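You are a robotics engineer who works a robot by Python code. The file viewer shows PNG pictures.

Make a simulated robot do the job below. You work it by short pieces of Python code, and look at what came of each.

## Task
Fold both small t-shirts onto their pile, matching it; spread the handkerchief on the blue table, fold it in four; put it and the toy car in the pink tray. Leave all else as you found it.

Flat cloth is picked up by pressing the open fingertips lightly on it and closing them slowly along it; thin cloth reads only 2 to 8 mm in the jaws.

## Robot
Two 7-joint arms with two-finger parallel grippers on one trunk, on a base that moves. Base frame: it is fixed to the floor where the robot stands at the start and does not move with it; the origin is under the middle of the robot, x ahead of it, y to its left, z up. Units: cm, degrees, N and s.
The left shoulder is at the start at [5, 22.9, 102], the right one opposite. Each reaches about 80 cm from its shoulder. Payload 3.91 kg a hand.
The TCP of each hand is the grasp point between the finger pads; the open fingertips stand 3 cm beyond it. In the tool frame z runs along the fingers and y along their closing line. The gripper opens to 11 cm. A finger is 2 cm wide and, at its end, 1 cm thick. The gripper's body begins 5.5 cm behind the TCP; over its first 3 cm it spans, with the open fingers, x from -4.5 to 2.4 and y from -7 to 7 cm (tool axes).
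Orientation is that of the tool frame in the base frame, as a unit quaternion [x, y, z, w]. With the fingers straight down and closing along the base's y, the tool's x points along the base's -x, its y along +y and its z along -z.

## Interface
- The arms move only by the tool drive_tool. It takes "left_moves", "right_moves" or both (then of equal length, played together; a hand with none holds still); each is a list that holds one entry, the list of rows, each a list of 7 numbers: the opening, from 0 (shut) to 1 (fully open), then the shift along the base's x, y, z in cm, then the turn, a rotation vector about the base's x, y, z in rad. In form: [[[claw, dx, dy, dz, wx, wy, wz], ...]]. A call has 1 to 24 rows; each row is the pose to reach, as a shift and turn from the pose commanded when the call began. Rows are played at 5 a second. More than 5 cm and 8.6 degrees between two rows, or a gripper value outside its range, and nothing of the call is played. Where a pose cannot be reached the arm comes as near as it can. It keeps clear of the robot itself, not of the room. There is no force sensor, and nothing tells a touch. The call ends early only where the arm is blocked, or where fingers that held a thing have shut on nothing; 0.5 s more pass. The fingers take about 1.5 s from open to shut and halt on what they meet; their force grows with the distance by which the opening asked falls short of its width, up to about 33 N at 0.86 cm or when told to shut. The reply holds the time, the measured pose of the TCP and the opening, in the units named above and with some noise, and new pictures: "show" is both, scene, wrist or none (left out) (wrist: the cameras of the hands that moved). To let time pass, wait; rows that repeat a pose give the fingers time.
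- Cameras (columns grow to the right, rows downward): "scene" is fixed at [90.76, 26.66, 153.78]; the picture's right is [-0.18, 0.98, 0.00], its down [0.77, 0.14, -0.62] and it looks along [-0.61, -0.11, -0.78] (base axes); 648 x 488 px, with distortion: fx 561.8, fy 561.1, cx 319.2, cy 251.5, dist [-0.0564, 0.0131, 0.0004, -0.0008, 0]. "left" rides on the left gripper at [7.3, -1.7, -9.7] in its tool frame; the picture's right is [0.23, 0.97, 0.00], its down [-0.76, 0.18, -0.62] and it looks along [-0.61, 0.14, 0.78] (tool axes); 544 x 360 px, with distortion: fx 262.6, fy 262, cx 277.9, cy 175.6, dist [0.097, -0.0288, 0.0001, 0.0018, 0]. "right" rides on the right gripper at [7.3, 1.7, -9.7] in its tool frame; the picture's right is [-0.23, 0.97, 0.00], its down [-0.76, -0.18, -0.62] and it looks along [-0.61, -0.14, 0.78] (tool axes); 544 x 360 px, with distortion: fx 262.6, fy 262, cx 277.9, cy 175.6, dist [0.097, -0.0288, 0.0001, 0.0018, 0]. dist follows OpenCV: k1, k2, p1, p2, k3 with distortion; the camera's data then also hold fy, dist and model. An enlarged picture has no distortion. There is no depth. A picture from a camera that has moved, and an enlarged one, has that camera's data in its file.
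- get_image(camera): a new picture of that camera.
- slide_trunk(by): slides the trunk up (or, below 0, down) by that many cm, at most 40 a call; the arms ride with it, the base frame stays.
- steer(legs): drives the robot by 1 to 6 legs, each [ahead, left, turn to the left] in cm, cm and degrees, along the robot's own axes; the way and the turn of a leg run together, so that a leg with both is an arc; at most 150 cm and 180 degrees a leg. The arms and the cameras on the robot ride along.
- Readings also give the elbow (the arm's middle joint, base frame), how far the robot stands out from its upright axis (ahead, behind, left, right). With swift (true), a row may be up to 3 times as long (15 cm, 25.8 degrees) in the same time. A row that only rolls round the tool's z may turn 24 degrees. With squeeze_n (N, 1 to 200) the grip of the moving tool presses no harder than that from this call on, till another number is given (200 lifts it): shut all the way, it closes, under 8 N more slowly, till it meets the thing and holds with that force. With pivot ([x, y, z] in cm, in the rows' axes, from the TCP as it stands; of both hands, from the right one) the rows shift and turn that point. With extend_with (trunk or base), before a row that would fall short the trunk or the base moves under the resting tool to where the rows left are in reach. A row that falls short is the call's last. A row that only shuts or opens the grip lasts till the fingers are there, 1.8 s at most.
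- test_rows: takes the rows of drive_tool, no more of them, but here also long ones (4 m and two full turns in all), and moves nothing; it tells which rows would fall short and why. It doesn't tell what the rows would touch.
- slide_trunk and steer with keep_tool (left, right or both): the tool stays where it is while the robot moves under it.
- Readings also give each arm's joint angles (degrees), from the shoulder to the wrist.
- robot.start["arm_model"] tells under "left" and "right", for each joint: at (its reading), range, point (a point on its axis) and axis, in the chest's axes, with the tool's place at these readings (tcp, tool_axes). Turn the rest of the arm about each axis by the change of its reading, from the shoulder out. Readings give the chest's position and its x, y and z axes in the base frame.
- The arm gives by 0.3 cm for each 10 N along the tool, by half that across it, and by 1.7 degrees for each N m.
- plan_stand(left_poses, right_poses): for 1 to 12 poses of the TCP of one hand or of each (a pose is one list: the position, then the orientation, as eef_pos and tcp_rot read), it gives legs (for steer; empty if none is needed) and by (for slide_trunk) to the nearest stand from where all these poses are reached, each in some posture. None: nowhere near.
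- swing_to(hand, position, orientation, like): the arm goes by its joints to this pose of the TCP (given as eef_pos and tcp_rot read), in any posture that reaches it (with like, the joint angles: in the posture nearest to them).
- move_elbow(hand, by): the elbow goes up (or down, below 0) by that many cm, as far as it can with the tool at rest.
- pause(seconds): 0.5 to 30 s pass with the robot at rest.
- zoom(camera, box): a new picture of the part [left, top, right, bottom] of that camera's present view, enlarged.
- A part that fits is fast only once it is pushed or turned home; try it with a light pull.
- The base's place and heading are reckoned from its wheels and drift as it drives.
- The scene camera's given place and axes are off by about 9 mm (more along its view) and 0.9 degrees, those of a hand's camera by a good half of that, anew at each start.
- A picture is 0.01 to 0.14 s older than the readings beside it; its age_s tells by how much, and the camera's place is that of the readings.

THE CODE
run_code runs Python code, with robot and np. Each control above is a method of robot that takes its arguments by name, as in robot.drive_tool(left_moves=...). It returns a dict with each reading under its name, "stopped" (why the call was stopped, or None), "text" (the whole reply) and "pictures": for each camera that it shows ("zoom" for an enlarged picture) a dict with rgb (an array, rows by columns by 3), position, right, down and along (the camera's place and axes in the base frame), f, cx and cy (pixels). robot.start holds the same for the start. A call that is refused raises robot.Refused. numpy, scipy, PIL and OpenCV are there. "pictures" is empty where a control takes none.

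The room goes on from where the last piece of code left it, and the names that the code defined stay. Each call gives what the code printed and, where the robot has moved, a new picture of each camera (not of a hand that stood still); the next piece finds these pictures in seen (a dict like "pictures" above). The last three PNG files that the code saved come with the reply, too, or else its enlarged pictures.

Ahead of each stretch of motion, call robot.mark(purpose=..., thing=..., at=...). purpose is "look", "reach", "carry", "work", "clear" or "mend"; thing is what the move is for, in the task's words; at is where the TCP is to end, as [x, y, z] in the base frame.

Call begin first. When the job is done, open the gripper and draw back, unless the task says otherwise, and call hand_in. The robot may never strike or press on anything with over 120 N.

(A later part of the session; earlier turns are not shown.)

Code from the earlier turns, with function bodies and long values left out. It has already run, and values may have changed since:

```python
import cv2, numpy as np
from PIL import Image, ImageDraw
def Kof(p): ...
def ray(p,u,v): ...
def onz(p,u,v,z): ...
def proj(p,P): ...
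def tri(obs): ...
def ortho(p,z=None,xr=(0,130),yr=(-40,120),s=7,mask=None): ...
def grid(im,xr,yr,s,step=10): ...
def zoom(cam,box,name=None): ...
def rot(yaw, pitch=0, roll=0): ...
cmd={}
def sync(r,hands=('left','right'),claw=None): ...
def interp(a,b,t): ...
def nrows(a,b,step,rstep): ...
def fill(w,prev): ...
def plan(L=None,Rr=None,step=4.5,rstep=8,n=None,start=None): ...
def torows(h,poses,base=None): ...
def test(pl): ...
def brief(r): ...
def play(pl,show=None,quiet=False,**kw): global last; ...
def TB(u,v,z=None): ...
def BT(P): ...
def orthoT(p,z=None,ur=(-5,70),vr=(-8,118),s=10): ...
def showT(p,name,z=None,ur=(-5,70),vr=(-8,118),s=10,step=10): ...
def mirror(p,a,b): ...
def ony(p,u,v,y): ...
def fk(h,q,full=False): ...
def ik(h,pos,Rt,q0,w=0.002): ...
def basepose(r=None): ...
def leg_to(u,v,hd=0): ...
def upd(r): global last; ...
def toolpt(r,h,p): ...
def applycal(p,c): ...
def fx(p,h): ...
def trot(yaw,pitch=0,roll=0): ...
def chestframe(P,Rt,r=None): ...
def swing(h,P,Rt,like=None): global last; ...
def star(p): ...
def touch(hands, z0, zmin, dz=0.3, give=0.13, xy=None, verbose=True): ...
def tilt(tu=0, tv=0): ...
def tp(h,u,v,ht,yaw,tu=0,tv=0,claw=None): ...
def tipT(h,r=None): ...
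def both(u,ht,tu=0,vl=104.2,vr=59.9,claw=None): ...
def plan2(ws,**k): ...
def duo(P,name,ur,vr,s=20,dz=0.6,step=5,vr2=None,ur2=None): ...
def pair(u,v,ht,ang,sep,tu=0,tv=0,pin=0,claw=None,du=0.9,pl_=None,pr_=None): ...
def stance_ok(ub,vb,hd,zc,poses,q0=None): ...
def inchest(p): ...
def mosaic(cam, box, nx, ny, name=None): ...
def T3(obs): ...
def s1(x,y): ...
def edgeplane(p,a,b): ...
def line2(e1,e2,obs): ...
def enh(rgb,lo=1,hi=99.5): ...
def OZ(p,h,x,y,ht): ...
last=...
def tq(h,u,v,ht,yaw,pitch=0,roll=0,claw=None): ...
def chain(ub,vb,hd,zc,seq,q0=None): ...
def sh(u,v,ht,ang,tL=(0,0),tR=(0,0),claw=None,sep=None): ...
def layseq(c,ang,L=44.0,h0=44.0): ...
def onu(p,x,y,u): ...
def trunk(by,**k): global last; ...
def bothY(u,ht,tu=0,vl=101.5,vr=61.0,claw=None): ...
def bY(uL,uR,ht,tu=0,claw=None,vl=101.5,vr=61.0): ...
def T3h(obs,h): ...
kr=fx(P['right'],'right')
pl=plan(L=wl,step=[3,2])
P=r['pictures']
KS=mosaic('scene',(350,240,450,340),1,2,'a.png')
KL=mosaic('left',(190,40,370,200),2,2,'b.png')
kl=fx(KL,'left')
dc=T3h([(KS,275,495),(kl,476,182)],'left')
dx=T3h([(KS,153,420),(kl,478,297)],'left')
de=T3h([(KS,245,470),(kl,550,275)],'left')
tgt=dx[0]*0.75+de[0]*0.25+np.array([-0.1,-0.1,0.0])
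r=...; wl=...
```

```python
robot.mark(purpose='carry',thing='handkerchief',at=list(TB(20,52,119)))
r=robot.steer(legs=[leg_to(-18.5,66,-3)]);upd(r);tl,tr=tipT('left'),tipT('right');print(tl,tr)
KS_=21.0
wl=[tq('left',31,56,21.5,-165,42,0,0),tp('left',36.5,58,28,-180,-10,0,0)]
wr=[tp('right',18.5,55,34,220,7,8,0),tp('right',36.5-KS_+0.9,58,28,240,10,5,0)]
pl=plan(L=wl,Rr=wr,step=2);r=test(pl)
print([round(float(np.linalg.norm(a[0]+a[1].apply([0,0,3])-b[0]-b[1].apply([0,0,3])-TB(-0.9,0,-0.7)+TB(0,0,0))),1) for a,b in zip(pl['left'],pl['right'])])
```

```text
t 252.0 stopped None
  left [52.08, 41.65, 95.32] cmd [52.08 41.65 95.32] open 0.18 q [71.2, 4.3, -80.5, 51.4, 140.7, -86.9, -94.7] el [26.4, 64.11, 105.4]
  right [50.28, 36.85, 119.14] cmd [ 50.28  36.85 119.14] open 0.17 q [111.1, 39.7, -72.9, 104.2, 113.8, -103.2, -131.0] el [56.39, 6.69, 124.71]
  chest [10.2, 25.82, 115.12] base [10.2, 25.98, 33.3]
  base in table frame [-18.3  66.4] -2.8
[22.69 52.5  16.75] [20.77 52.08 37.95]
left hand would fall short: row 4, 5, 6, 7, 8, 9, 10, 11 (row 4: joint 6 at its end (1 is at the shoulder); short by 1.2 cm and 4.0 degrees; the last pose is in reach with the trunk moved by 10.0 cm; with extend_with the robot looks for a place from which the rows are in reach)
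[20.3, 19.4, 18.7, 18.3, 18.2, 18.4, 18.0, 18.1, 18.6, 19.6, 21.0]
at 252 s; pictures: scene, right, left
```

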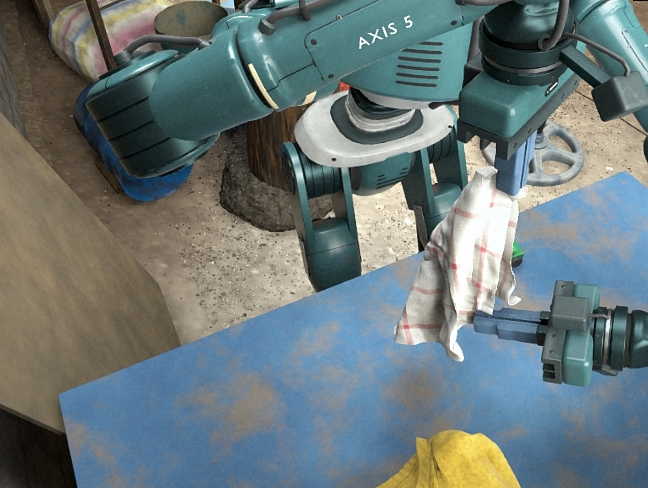

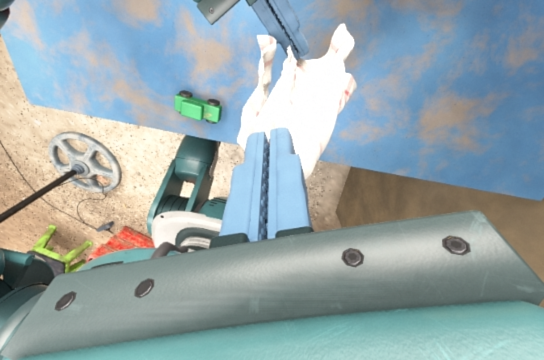

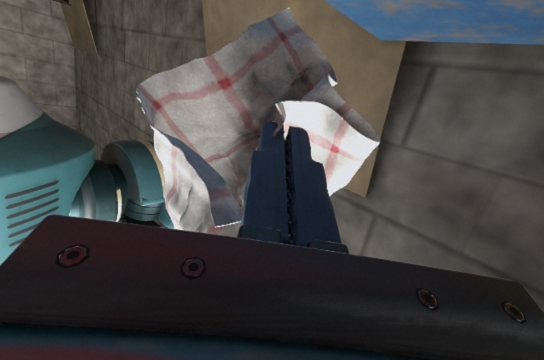

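```python
KS_=21.2
wl=[tp('left',30,57,21,-160,-15,-35,0),tp('left',36,59,28,-180,3,-15,0)]
wr=[tp('right',18,55,34,220,7,8,0),tp('right',36-KS_+0.9,59,28,240,10,5,0)]
pl=plan(L=wl,Rr=wr,step=2);r=test(pl)
print([round(float(np.linalg.norm(a[0]+a[1].apply([0,0,3])-b[0]-b[1].apply([0,0,3])-TB(-0.9,0,-0.7)+TB(0,0,0))),1) for a,b in zip(pl['left'],pl['right'])])
if 'every row' in r['text']:
    robot.mark(purpose='work',thing='handkerchief',at=list(wl[-1][0]))
    r=play(pl,show='both');P=r['pictures']
    KS=mosaic('scene',(400,180,648,488),2,2,'a.png')
```

```text
every row is in reach
[20.5, 19.8, 19.2, 18.7, 18.4, 18.3, 18.4, 18.0, 18.0, 18.6, 19.7, 21.2]
t 259.2 stopped None
  left [57.83, 52.45, 108.43] cmd [ 57.84  52.52 108.44] open 0.17 q [102.2, 7.0, -87.6, 62.8, 104.1, -84.4, -120.4] el [26.22, 65.83, 121.8]
  right [41.67, 39.47, 109.15] cmd [ 41.76  39.51 109.19] open 0.17 q [103.2, 30.8, -76.8, 123.5, 100.7, -95.2, -148.5] el [57.1, 12.21, 121.9]
  chest [10.24, 25.84, 115.17] base [10.2, 26.02, 33.3]
at 260 s; pictures: scene, right, left, a.png
```

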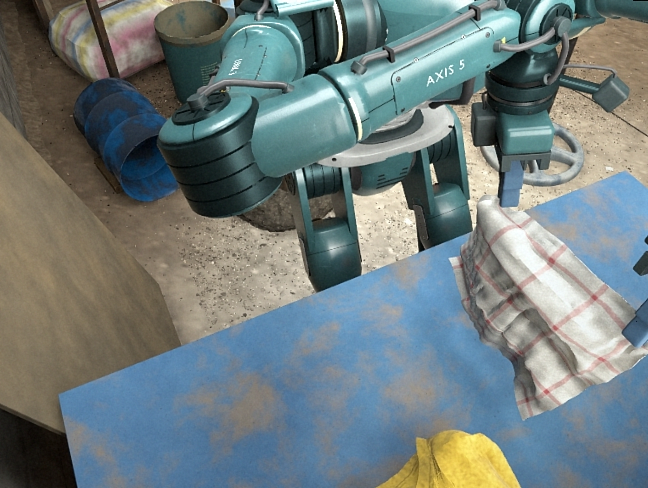

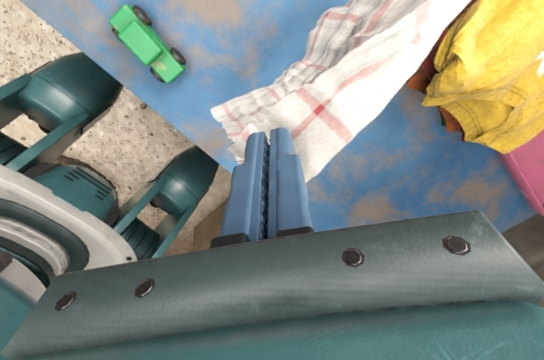

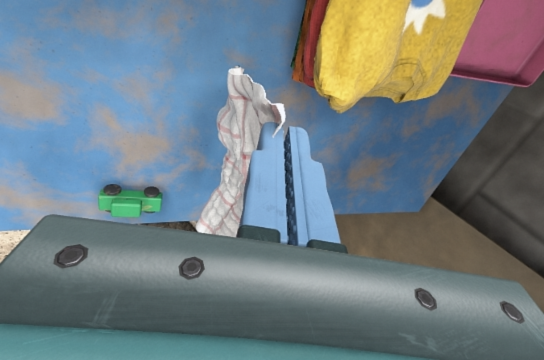

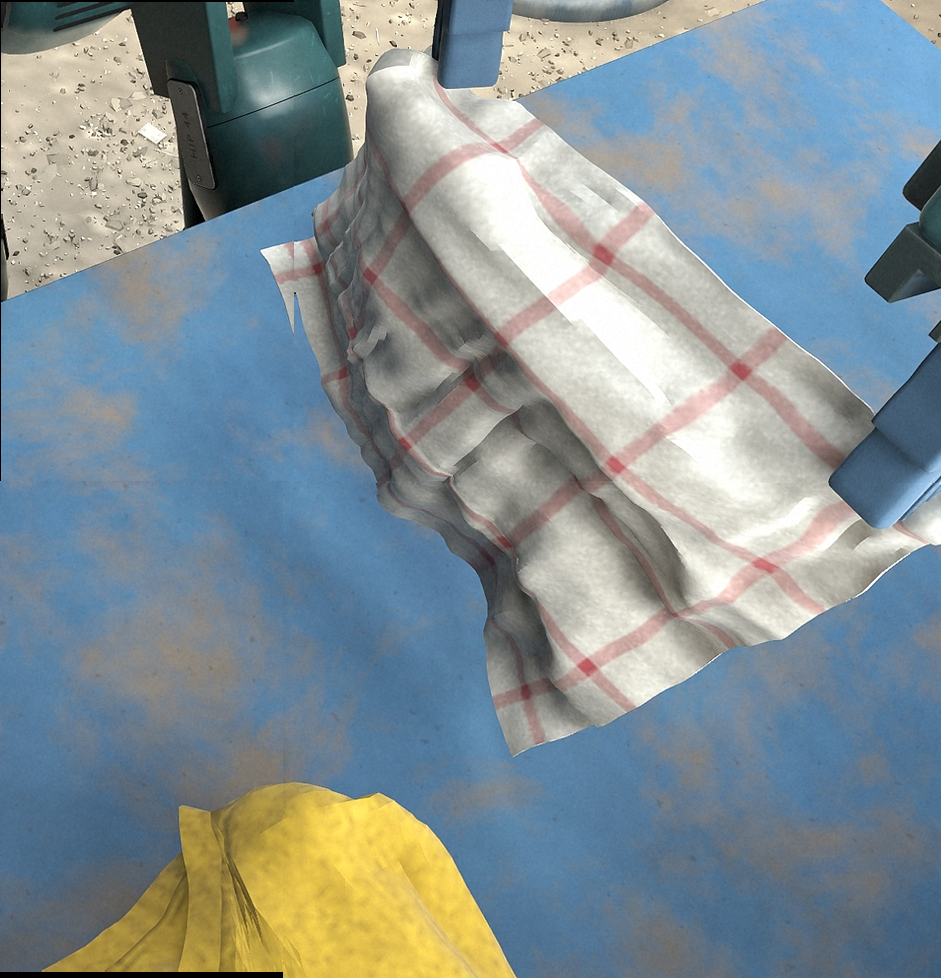

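```python
def kp(v,ht,tL,tR,claw=None,uL=38,yR=245): return (tp('left',uL,v,ht,-180,*tL,claw),tp('right',uL-KS_+0.9,v,ht,yR,*tR,claw))
ws=[kp(59,24,(3,-15),(10,3)),kp(72,11.5,(3,-20),(8,0)),kp(81,3,(3,-25),(5,0)),kp(84,0.9,(3,-25),(5,0))]
pl=plan2(ws,step=[2,2.3,2.3,1.5]);r=test(pl)
if 'every row' in r['text']:
    robot.mark(purpose='work',thing='handkerchief',at=list(ws[-1][0][0]))
    r=play(pl,show='both');P=r['pictures']
    showT(P['scene'],'a.png',ur=(5,50),vr=(48,98),s=18,step=5)
```

```text
every row is in reach
t 265.0 stopped None
  left [44.39, 74.22, 81.22] cmd [44.44 74.29 81.16] open 0.17 q [72.2, 42.5, -91.8, 71.2, 104.2, -58.1, -156.5] el [10.49, 76.59, 107.6]
  right [28.6, 61.17, 82.14] cmd [28.7  61.25 82.14] open 0.17 q [75.4, -21.2, -102.8, 68.5, 74.6, -78.3, -154.4] el [42.6, 35.19, 107.52]
  chest [10.25, 25.83, 115.03] base [10.21, 26.01, 33.3]
at 265 s; pictures: scene, right, left, a.png
```

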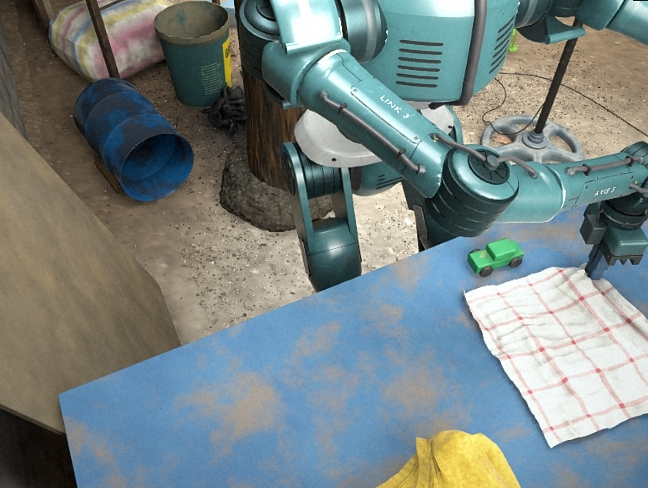

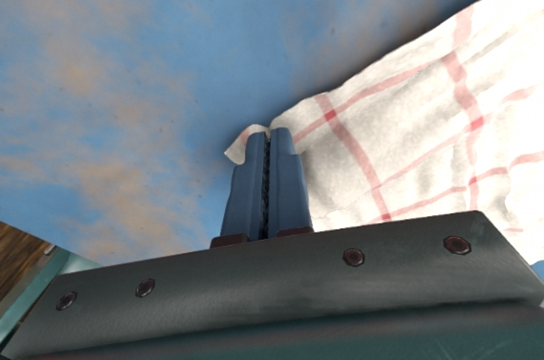

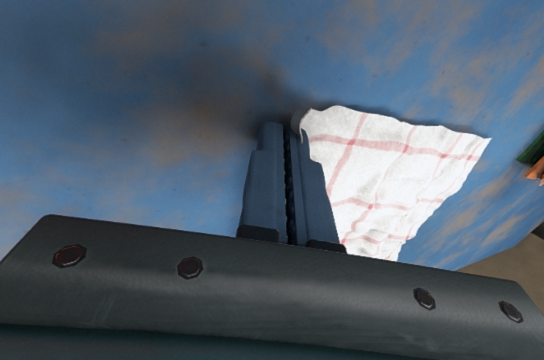

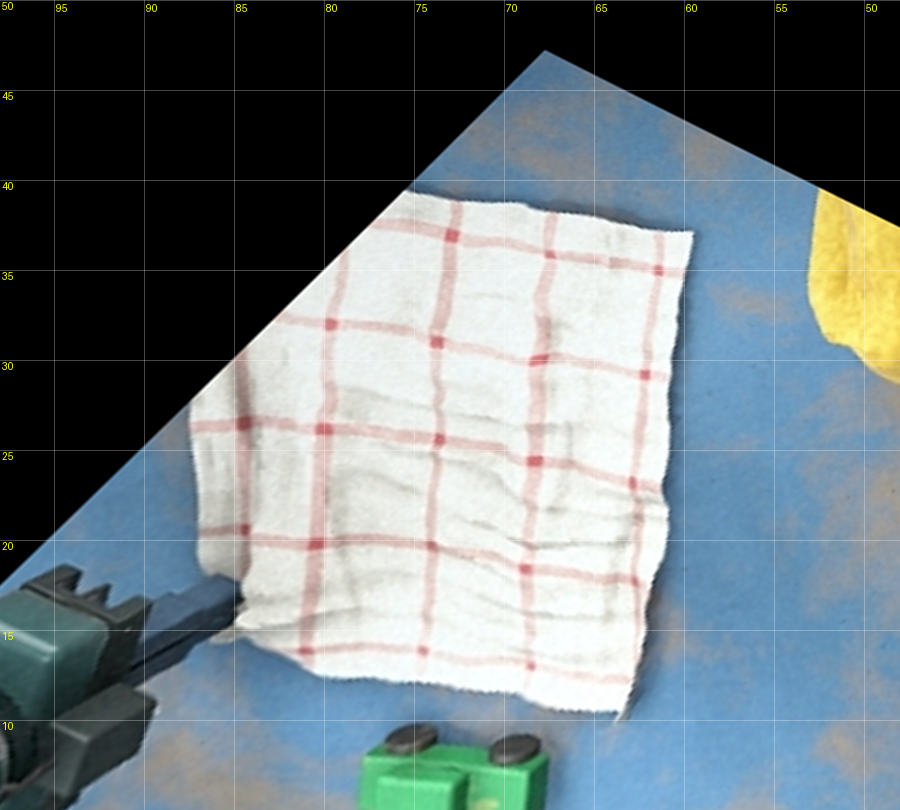

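```python
robot.mark(purpose='work',thing='handkerchief',at=list(TB(16.5,86,82)))
r=play(plan(L=[tp('left',38,84.6,0.9,-180,3,-25,0)],Rr=[tp('right',16.5,86.2,0.7,250,5,0,0)],step=1),quiet=True)
wl=[tp('left',38,84.8,1.3,-180,3,-25,0.2),tp('left',38,86.5,6,-180,3,-20,0.27),tp('left',30,92,19,-100,0,-3,0.35)]
wr=[tp('right',16.5,86.3,1.2,250,5,0,0.2),tp('right',16,86,6,245,5,0,0.27),tp('right',23,56,19,100,0,0,0.35)]
pl=plan(L=wl,Rr=wr,step=[2,2.5,4.5],rstep=8.4);r=test(pl)
robot.mark(purpose='clear',thing='handkerchief',at=list(wr[-1][0]))
r=play(pl,show='both');P=r['pictures']
duo(P,'a.png',(4,48),(62,96),s=19,dz=0.2,vr2=(54,88))
showT(P['scene'],'b.png',ur=(5,50),vr=(48,98),s=18,step=5)
```

```text
every row is in reach
t 271.1 stopped None
  left [33.96, 75.14, 99.57] cmd [34.04 75.24 99.55] open 3.72 q [98.9, 57.4, -95.5, 99.9, 97.0, -88.8, -55.0] el [3.4, 78.71, 117.79]
  right [50.06, 41.65, 100.27] cmd [ 49.69  41.9  100.25] open 3.63 q [86.1, 29.9, -77.7, 106.0, 89.6, -100.8, -26.2] el [57.69, 13.09, 113.61]
  chest [10.22, 25.83, 115.14] base [10.2, 26.02, 33.3]
at 271 s; pictures: scene, right, left, a.png, b.png
```

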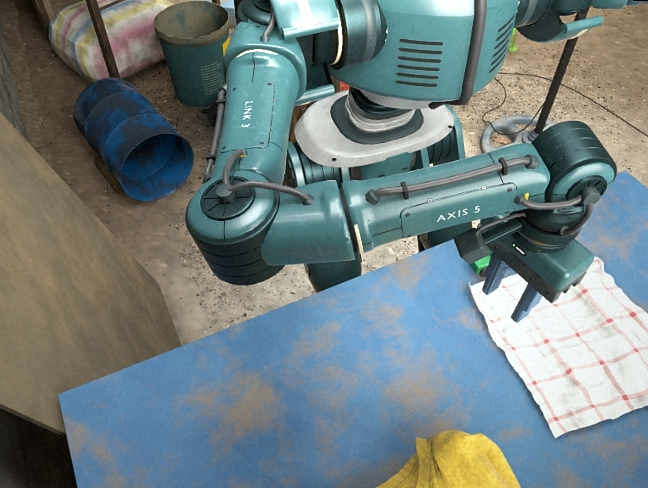

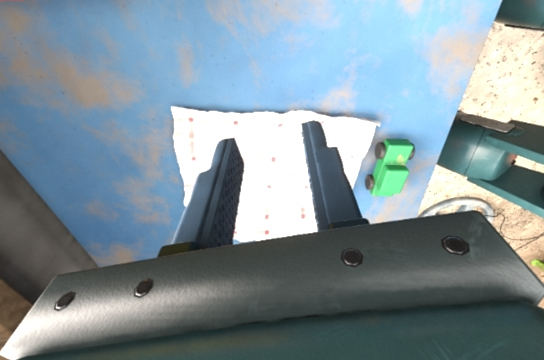

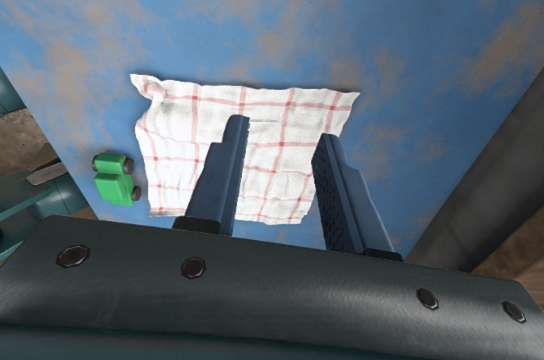

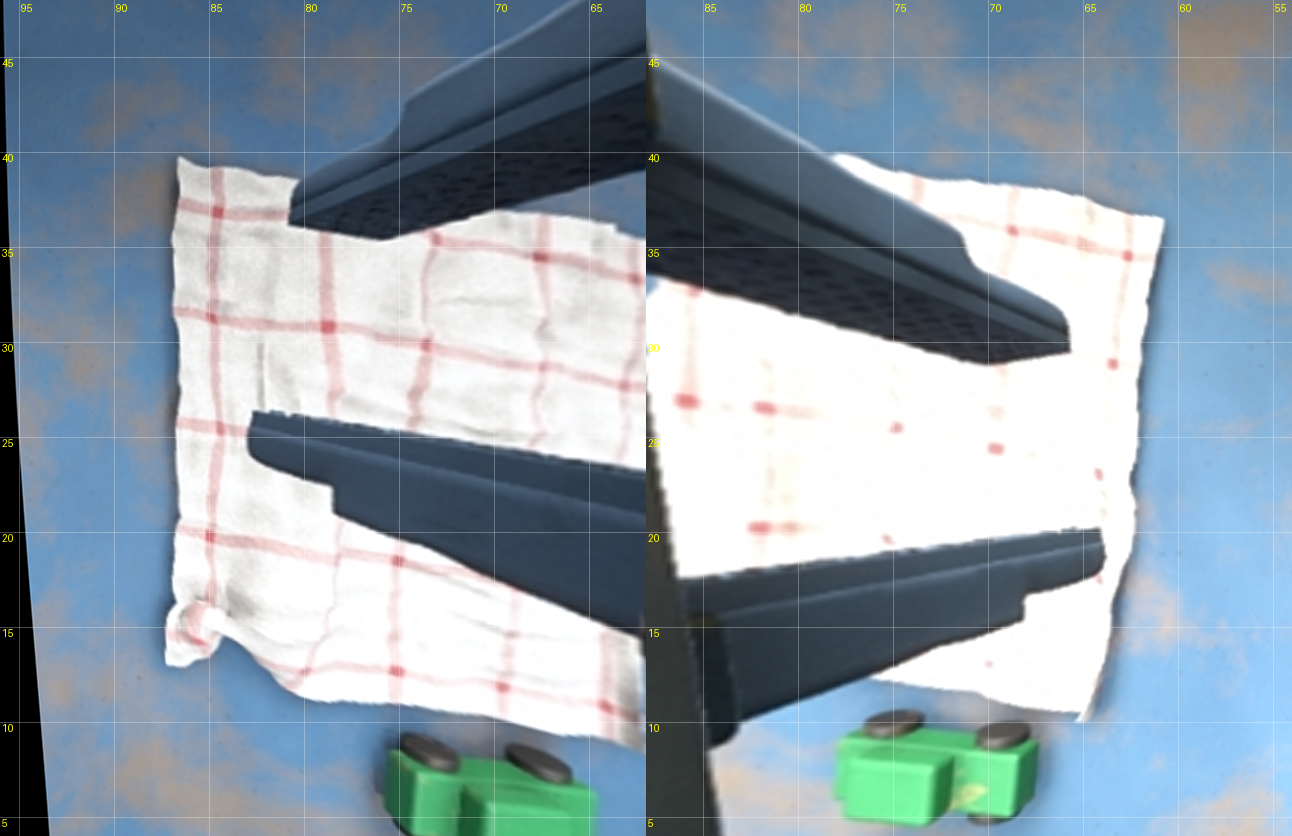

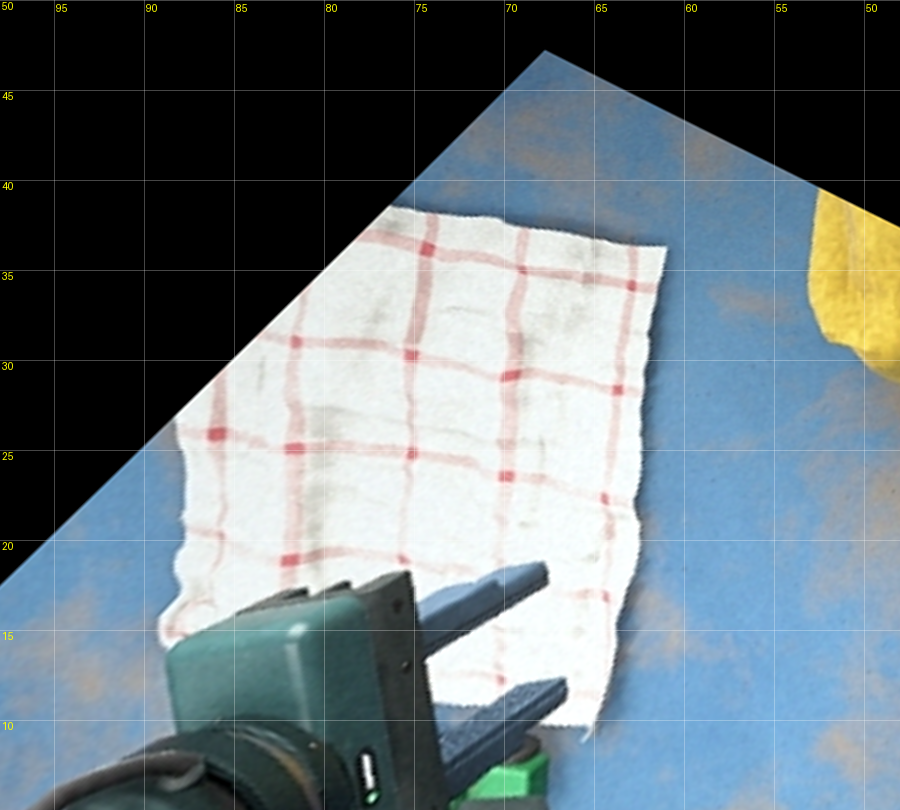

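```python
KL=mosaic('left',(115,55,375,240),3,2,'a.png')
KR=mosaic('right',(155,85,425,245),3,2,'b.png')
KS=mosaic('scene',(460,245,648,445),2,3,'c.png')
```

```text
at 271 s; pictures: a.png, b.png, c.png
```

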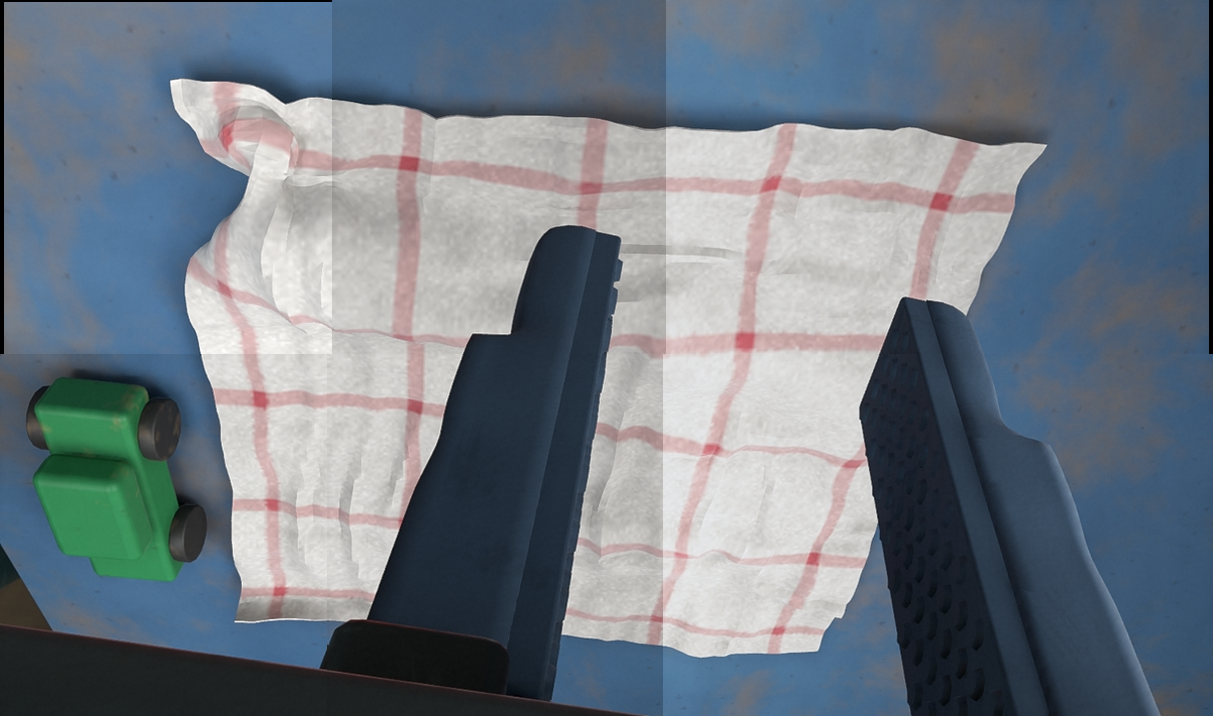

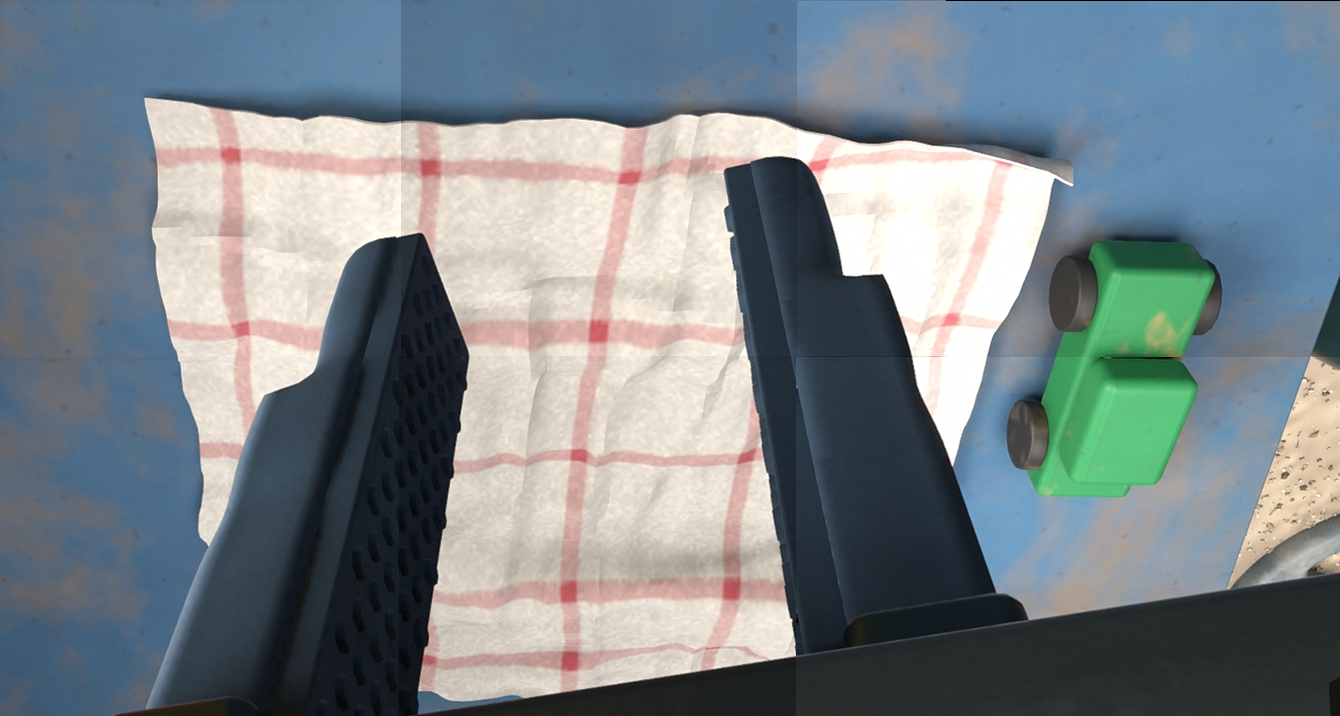

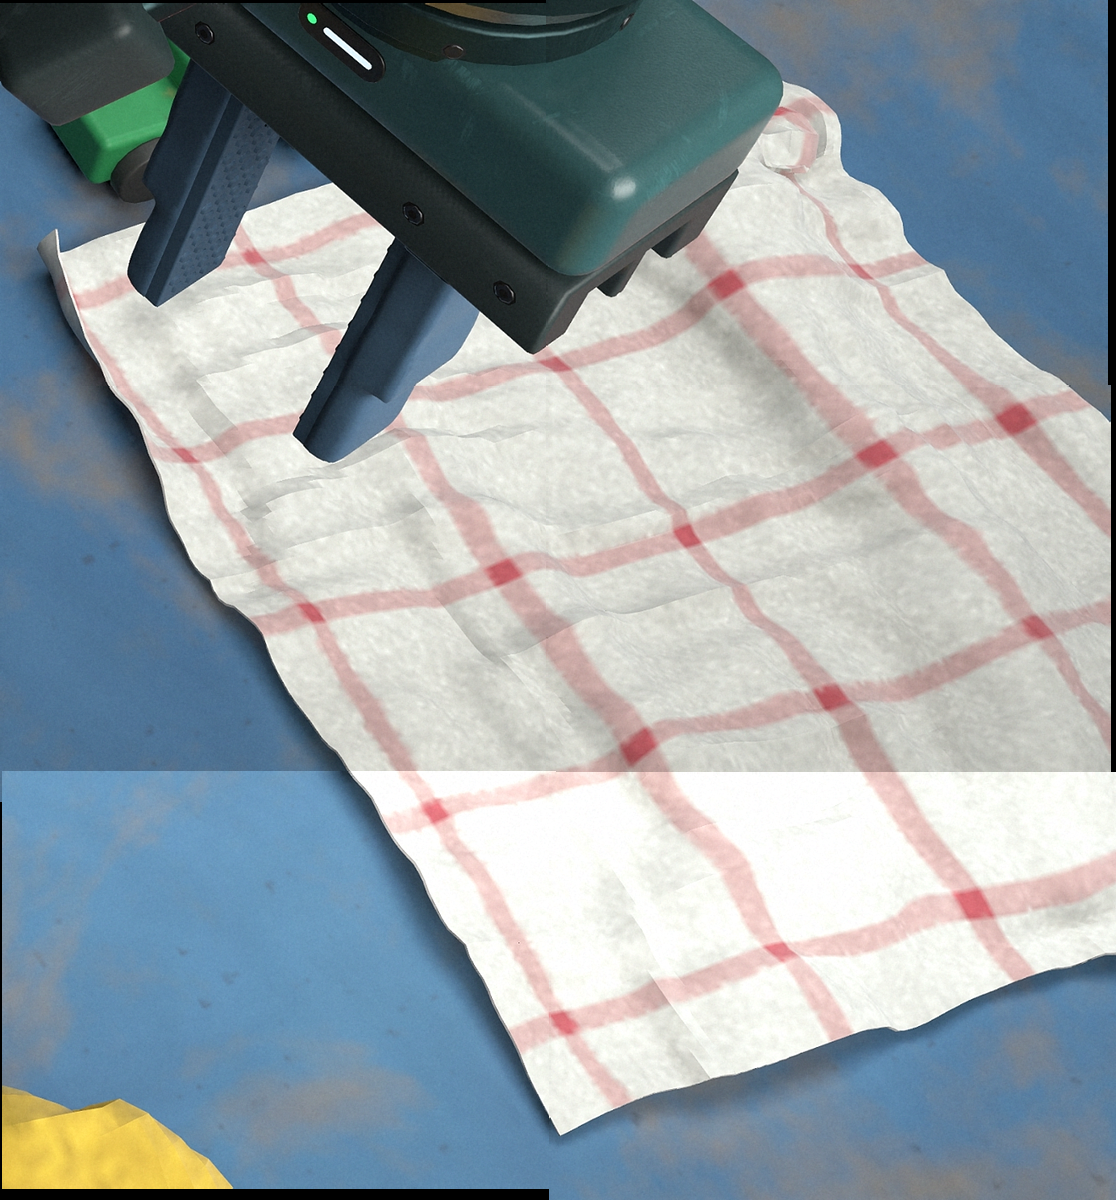

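```python
kl=fx(KL,'left')
print('tab',T3h([(kl,172,80),(fx(P['left'],'left'),130,74)],'left')[0],OZ(KL,'left',172,80,0.8),OZ(KL,'left',205,110,0.6))
print('curl',OZ(KR,'right',1073,185,1.8),OZ(KR,'right',1052,180,0.1),T3h([(fx(KR,'right'),1073,185),(KS,57,228)],'right'))
wl=[tp('left',15,88,7,-98,claw=0.05),tp('left',13.7,86.7,3.5,-98,claw=0)]
wr=[tp('right',15,64,7,84,claw=0.05),tp('right',13.4,66.3,3.5,82,claw=0)]
pl=plan(L=wl,Rr=wr,step=[3.5,2]);r=test(pl)
robot.mark(purpose='reach',thing='handkerchief',at=list(wl[-1][0]))
r=play(pl,show='both');P=r['pictures']
duo(P,'a.png',(4,28),(74,96),s=28,dz=0.4,vr2=(57,79),step=2)
```

```text
tab [29.2 99.9 30.9] [13.4 87.5  0.8] [14.  86.5  0.6]
curl [10.5 64.5  1.8] [10.5 65.2  0.1] (array([11.5, 62.8,  4.4]), array([0.17, 0.17]))
every row is in reach
t 273.3 stopped None
  left [24.04, 61.16, 84.05] cmd [24.09 61.22 84.05] open 0.0 q [82.5, 60.8, -109.6, 131.8, 69.1, -73.3, -20.5] el [1.39, 78.7, 112.27]
  right [36.33, 44.27, 84.72] cmd [35.86 44.56 84.75] open 0.0 q [69.6, 14.9, -92.5, 111.1, 68.8, -89.8, 12.6] el [54.09, 20.01, 104.5]
  chest [10.22, 25.82, 115.16] base [10.21, 26.02, 33.3]
at 273 s; pictures: scene, right, left, a.png
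```

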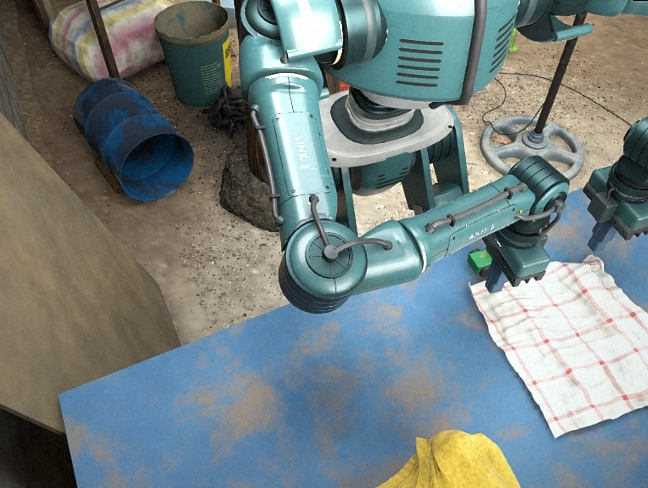

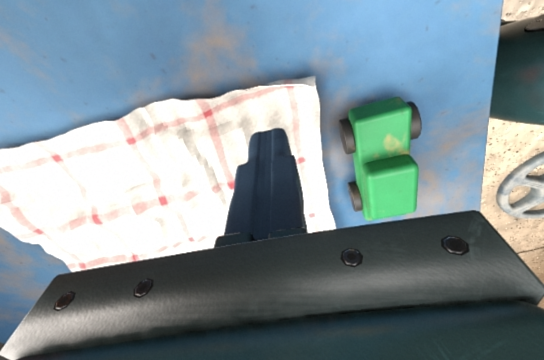

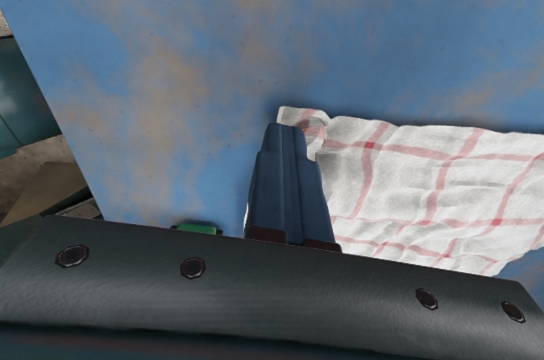

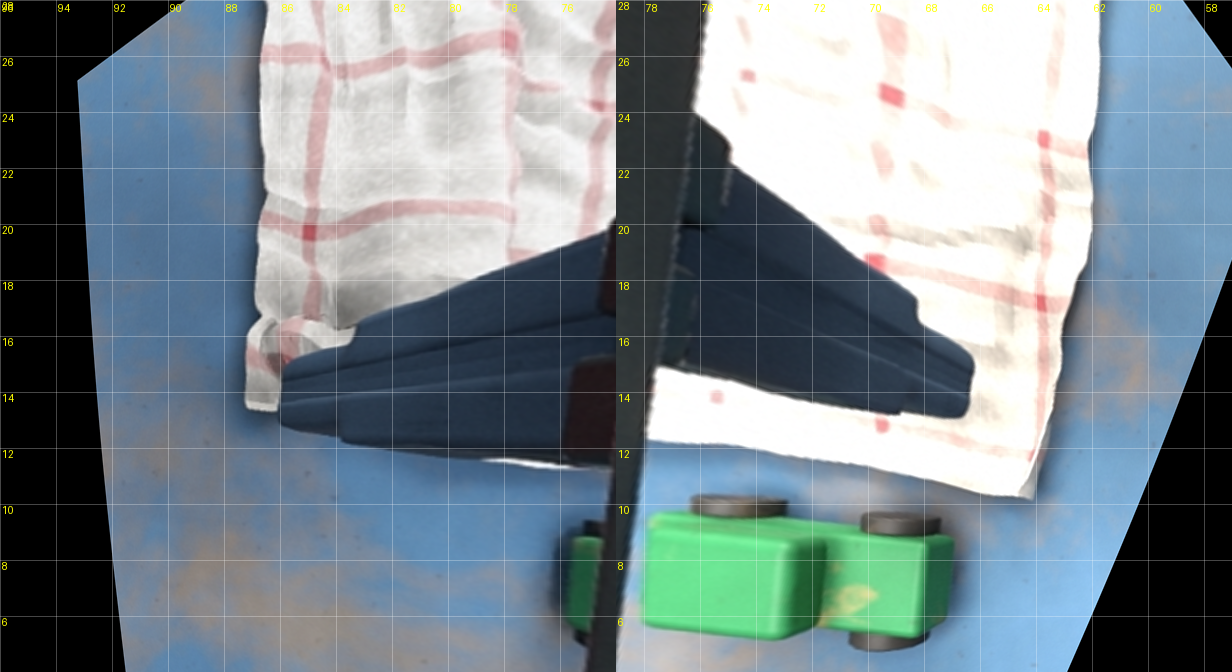

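```python
cmd['right']=(cmd['right'][0]+np.array([0.43,-0.27,0]),cmd['right'][1],0.0)
robot.mark(purpose='work',thing='handkerchief',at=list(TB(13,92,80.6)))
r=touch(['left','right'],{'left':80.6,'right':81.25},{'left':80.0,'right':80.6},dz=0.15,give=0.11,xy={'left':TB(13.9,86.7),'right':TB(12.9,66)})
zl_,zr_=cmd['left'][0][2],cmd['right'][0][2]
r=play(plan(L=[(TB(13.2,90.6,zl_-0.08),),(TB(13.0,91.4,zl_-0.08),)],Rr=[(TB(12.9,66,zr_),),(TB(12.0,62.8,zr_+0.03),)],step=0.7),show='both');P=r['pictures']
showT(P['scene'],'b.png',ur=(5,50),vr=(48,98),s=18,step=5)
duo(P,'a.png',(4,28),(74,96),s=28,dz=0.2,vr2=(57,79),step=2)
```

```text
left cmd 80.6 give 0.07
right cmd 81.25 give -0.03
left cmd 80.45 give 0.22
right cmd 81.1 give 0.1
right cmd 80.95 give 0.25
t 277.7 stopped None
  left [20.92, 64.45, 80.7] cmd [20.75 64.61 80.37] open 0.0 q [78.1, 69.0, -112.2, 129.6, 63.8, -67.2, -28.6] el [-3.21, 78.2, 111.81]
  right [36.75, 41.0, 81.23] cmd [36.79 40.91 80.98] open 0.0 q [66.0, 20.4, -96.3, 114.9, 63.1, -86.4, 12.8] el [54.5, 16.69, 102.8]
  chest [10.2, 25.78, 115.16] base [10.2, 26.02, 33.3]
at 278 s; pictures: scene, right, left, b.png, a.png
```

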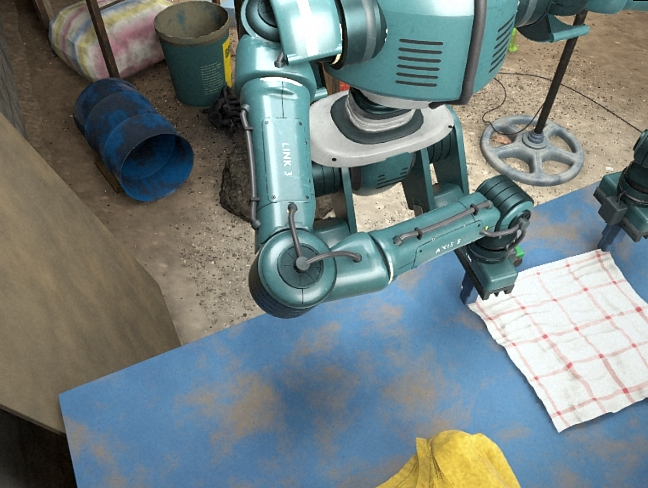

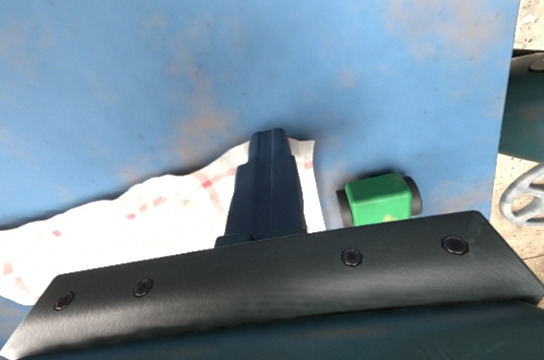

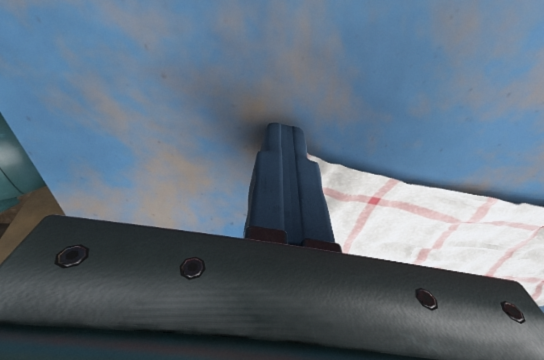

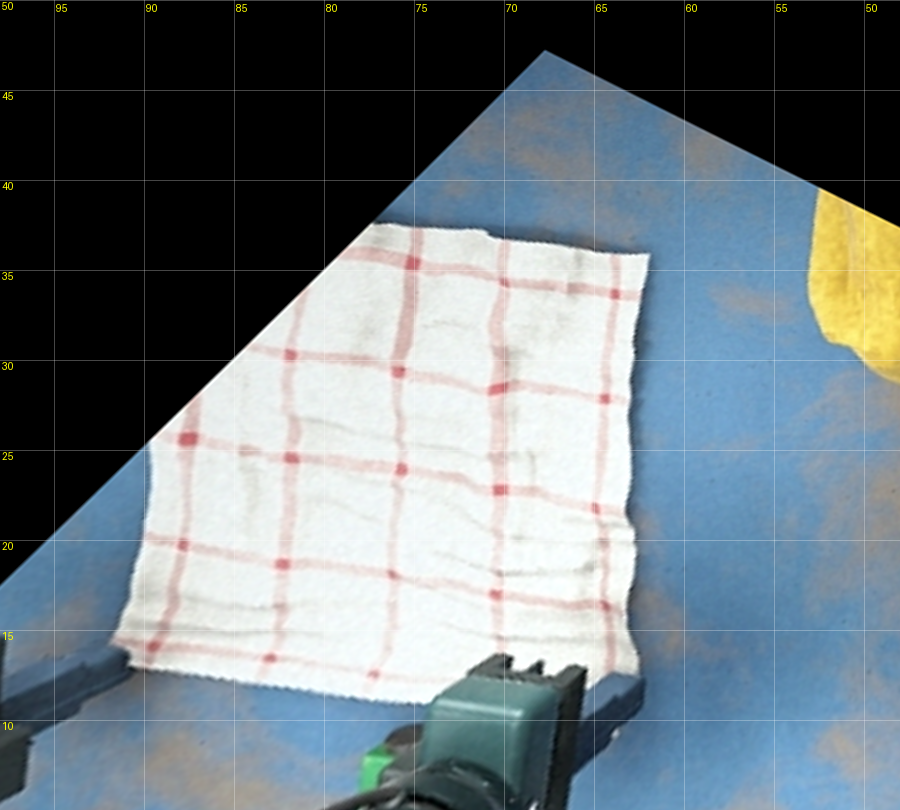

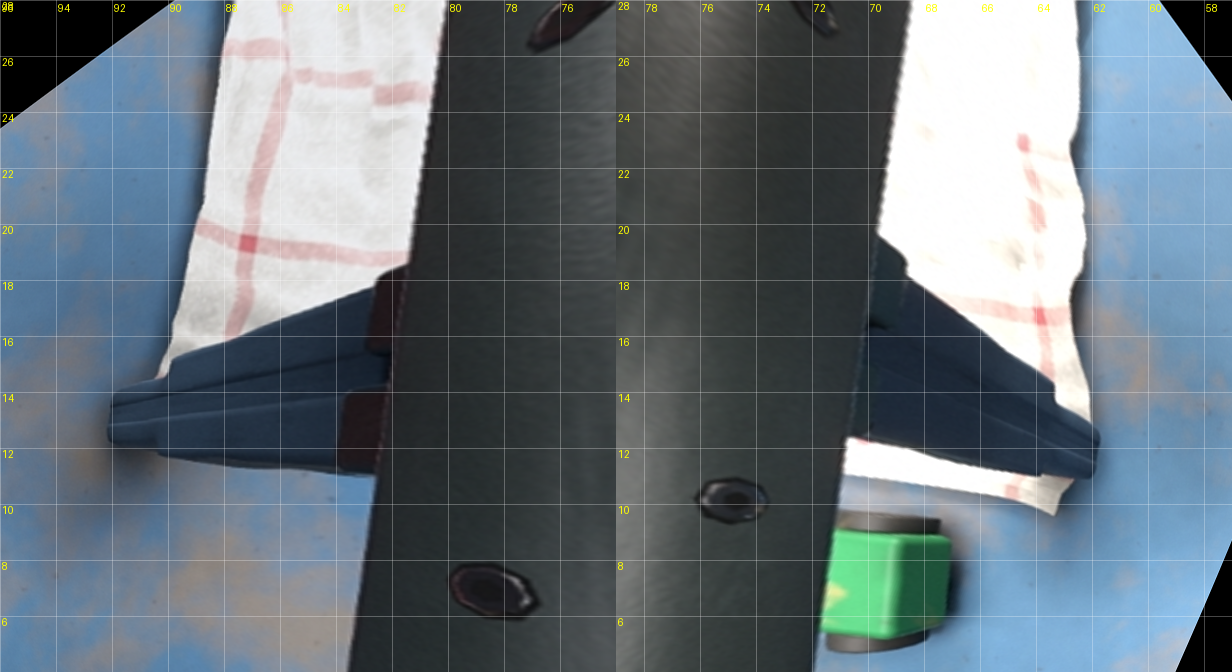

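```python
wl=[tp('left',13.0,91.6,2.5,-98,claw=0),tp('left',17,91,15,-98,claw=0.24)]
wr=[tp('right',12.0,62.6,2.5,82,claw=0),tp('right',16,61,15,82,claw=0.24)]
robot.mark(purpose='clear',thing='handkerchief',at=list(wl[-1][0]))
r=play(plan(L=wl,Rr=wr,step=[1.5,3.5]),show='both');P=r['pictures']
showT(P['scene'],'b.png',ur=(5,50),vr=(48,98),s=18,step=5)
KL=mosaic('left',(150,30,480,240),3,2);KR=mosaic('right',(80,50,410,245),3,2)
duo({'left':KL,'right':KR},'a.png',(6,44),(70,96),s=24,dz=0.2,vr2=(57,83),step=2)
```

```text
t 279.5 stopped None
  left [24.15, 66.57, 95.64] cmd [24.22 66.64 95.55] open 2.63 q [97.6, 70.1, -99.4, 130.4, 90.5, -86.8, -35.2] el [-3.37, 78.3, 116.39]
  right [41.05, 41.76, 96.29] cmd [41.09 41.81 96.25] open 2.64 q [81.3, 23.3, -80.9, 117.1, 85.3, -98.5, 9.1] el [56.9, 16.5, 111.01]
  chest [10.22, 25.85, 115.09] base [10.2, 26.02, 33.3]
at 280 s; pictures: scene, right, left, b.png, a.png
```

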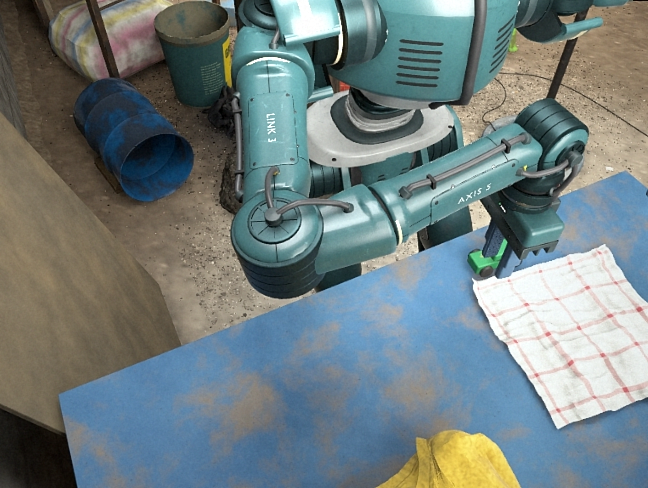

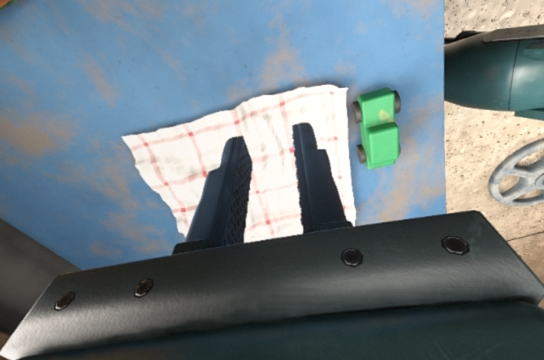

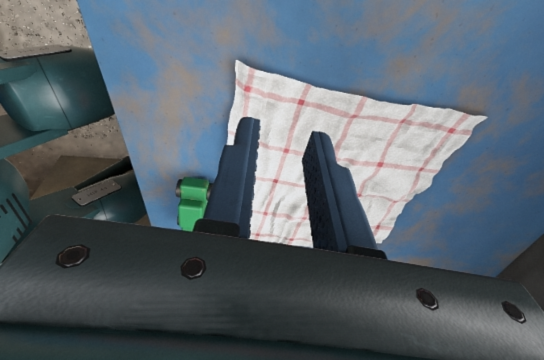

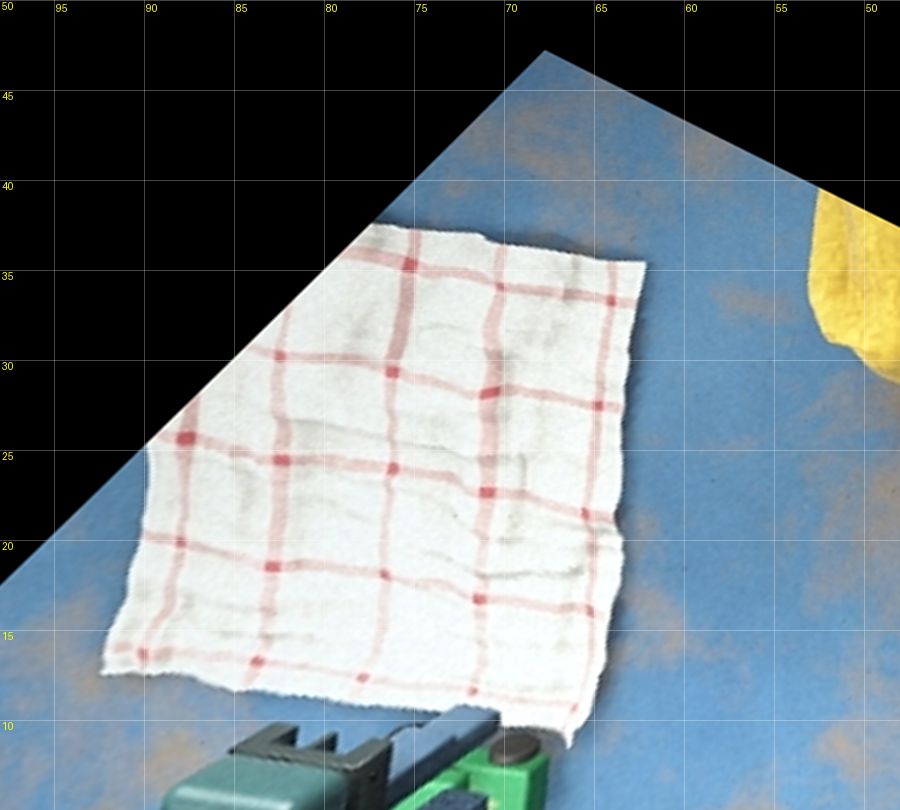

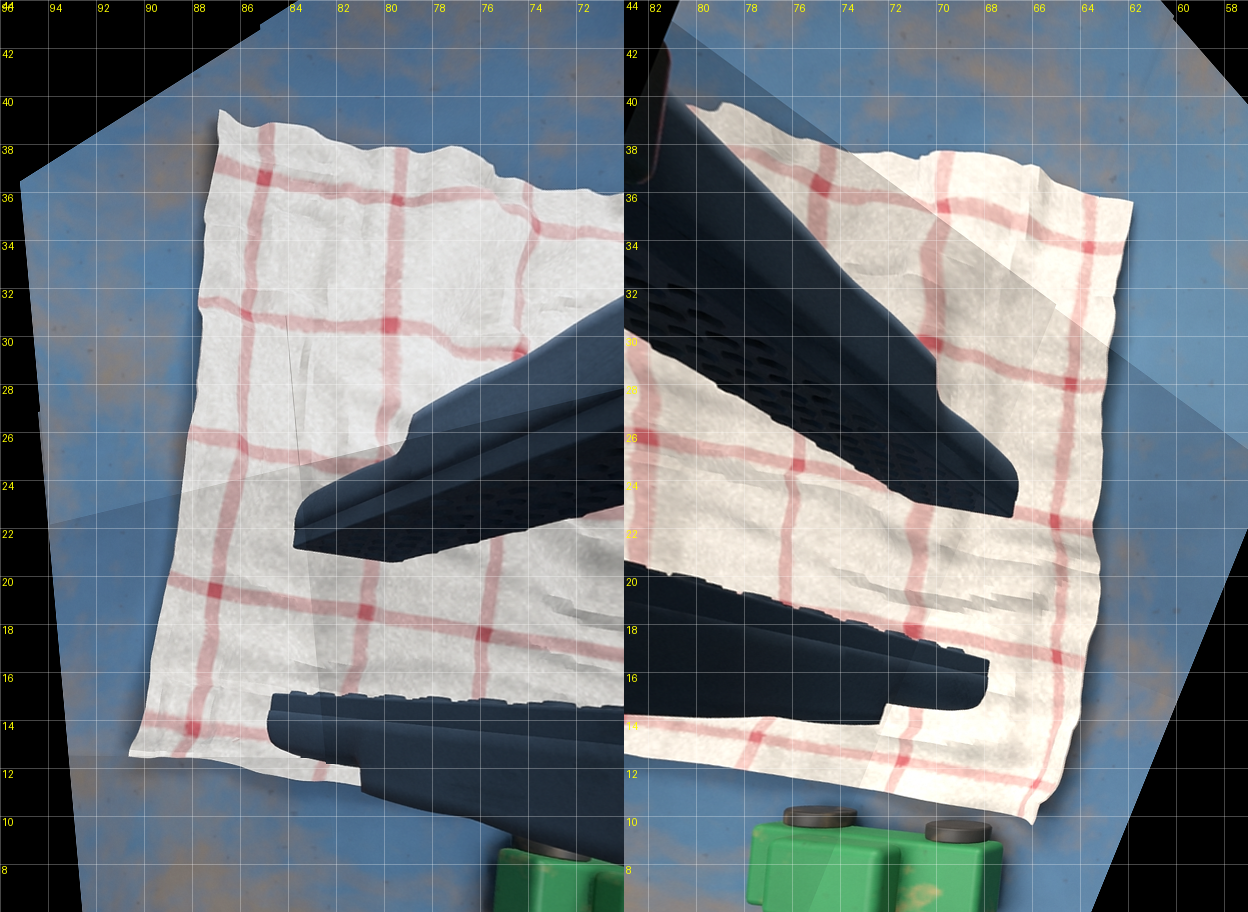

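```python
wl=[tp('left',13.1,89.1,3,-98,claw=0.24)]
wr=[tp('right',11.3,65.8,5,120,claw=0.31)]
pl=plan(L=wl,Rr=wr,step=3);r=test(pl)
robot.mark(purpose='reach',thing='handkerchief',at=list(wl[-1][0]))
r=play(pl,show='both');P=r['pictures'];print(tipT('left'),tipT('right'))
KL2=zoom('left',(180,50,400,200));KR2=zoom('right',(160,30,420,200))
duo({'left':KL2,'right':KR2},'a.png',(5,21),(80,96),s=40,dz=0.3,vr2=(58,74),step=2)
Image.fromarray(np.hstack([KL2['rgb'],KR2['rgb']])).save('b.png')
```

```text
every row is in reach
t 281.1 stopped None
  left [22.15, 62.76, 83.59] cmd [22.19 62.81 83.55] open 2.63 q [82.9, 66.0, -111.5, 132.8, 67.8, -72.1, -24.3] el [-1.41, 78.51, 112.59]
  right [34.43, 42.88, 86.22] cmd [34.46 42.92 86.25] open 3.24 q [73.2, 14.5, -94.5, 116.3, 71.4, -89.4, -19.4] el [54.51, 20.49, 106.1]
  chest [10.22, 25.84, 115.05] base [10.2, 26.02, 33.3]
[13.05 89.09  3.04] [11.26 65.8   4.97]
at 281 s; pictures: scene, right, left, a.png, b.png
```

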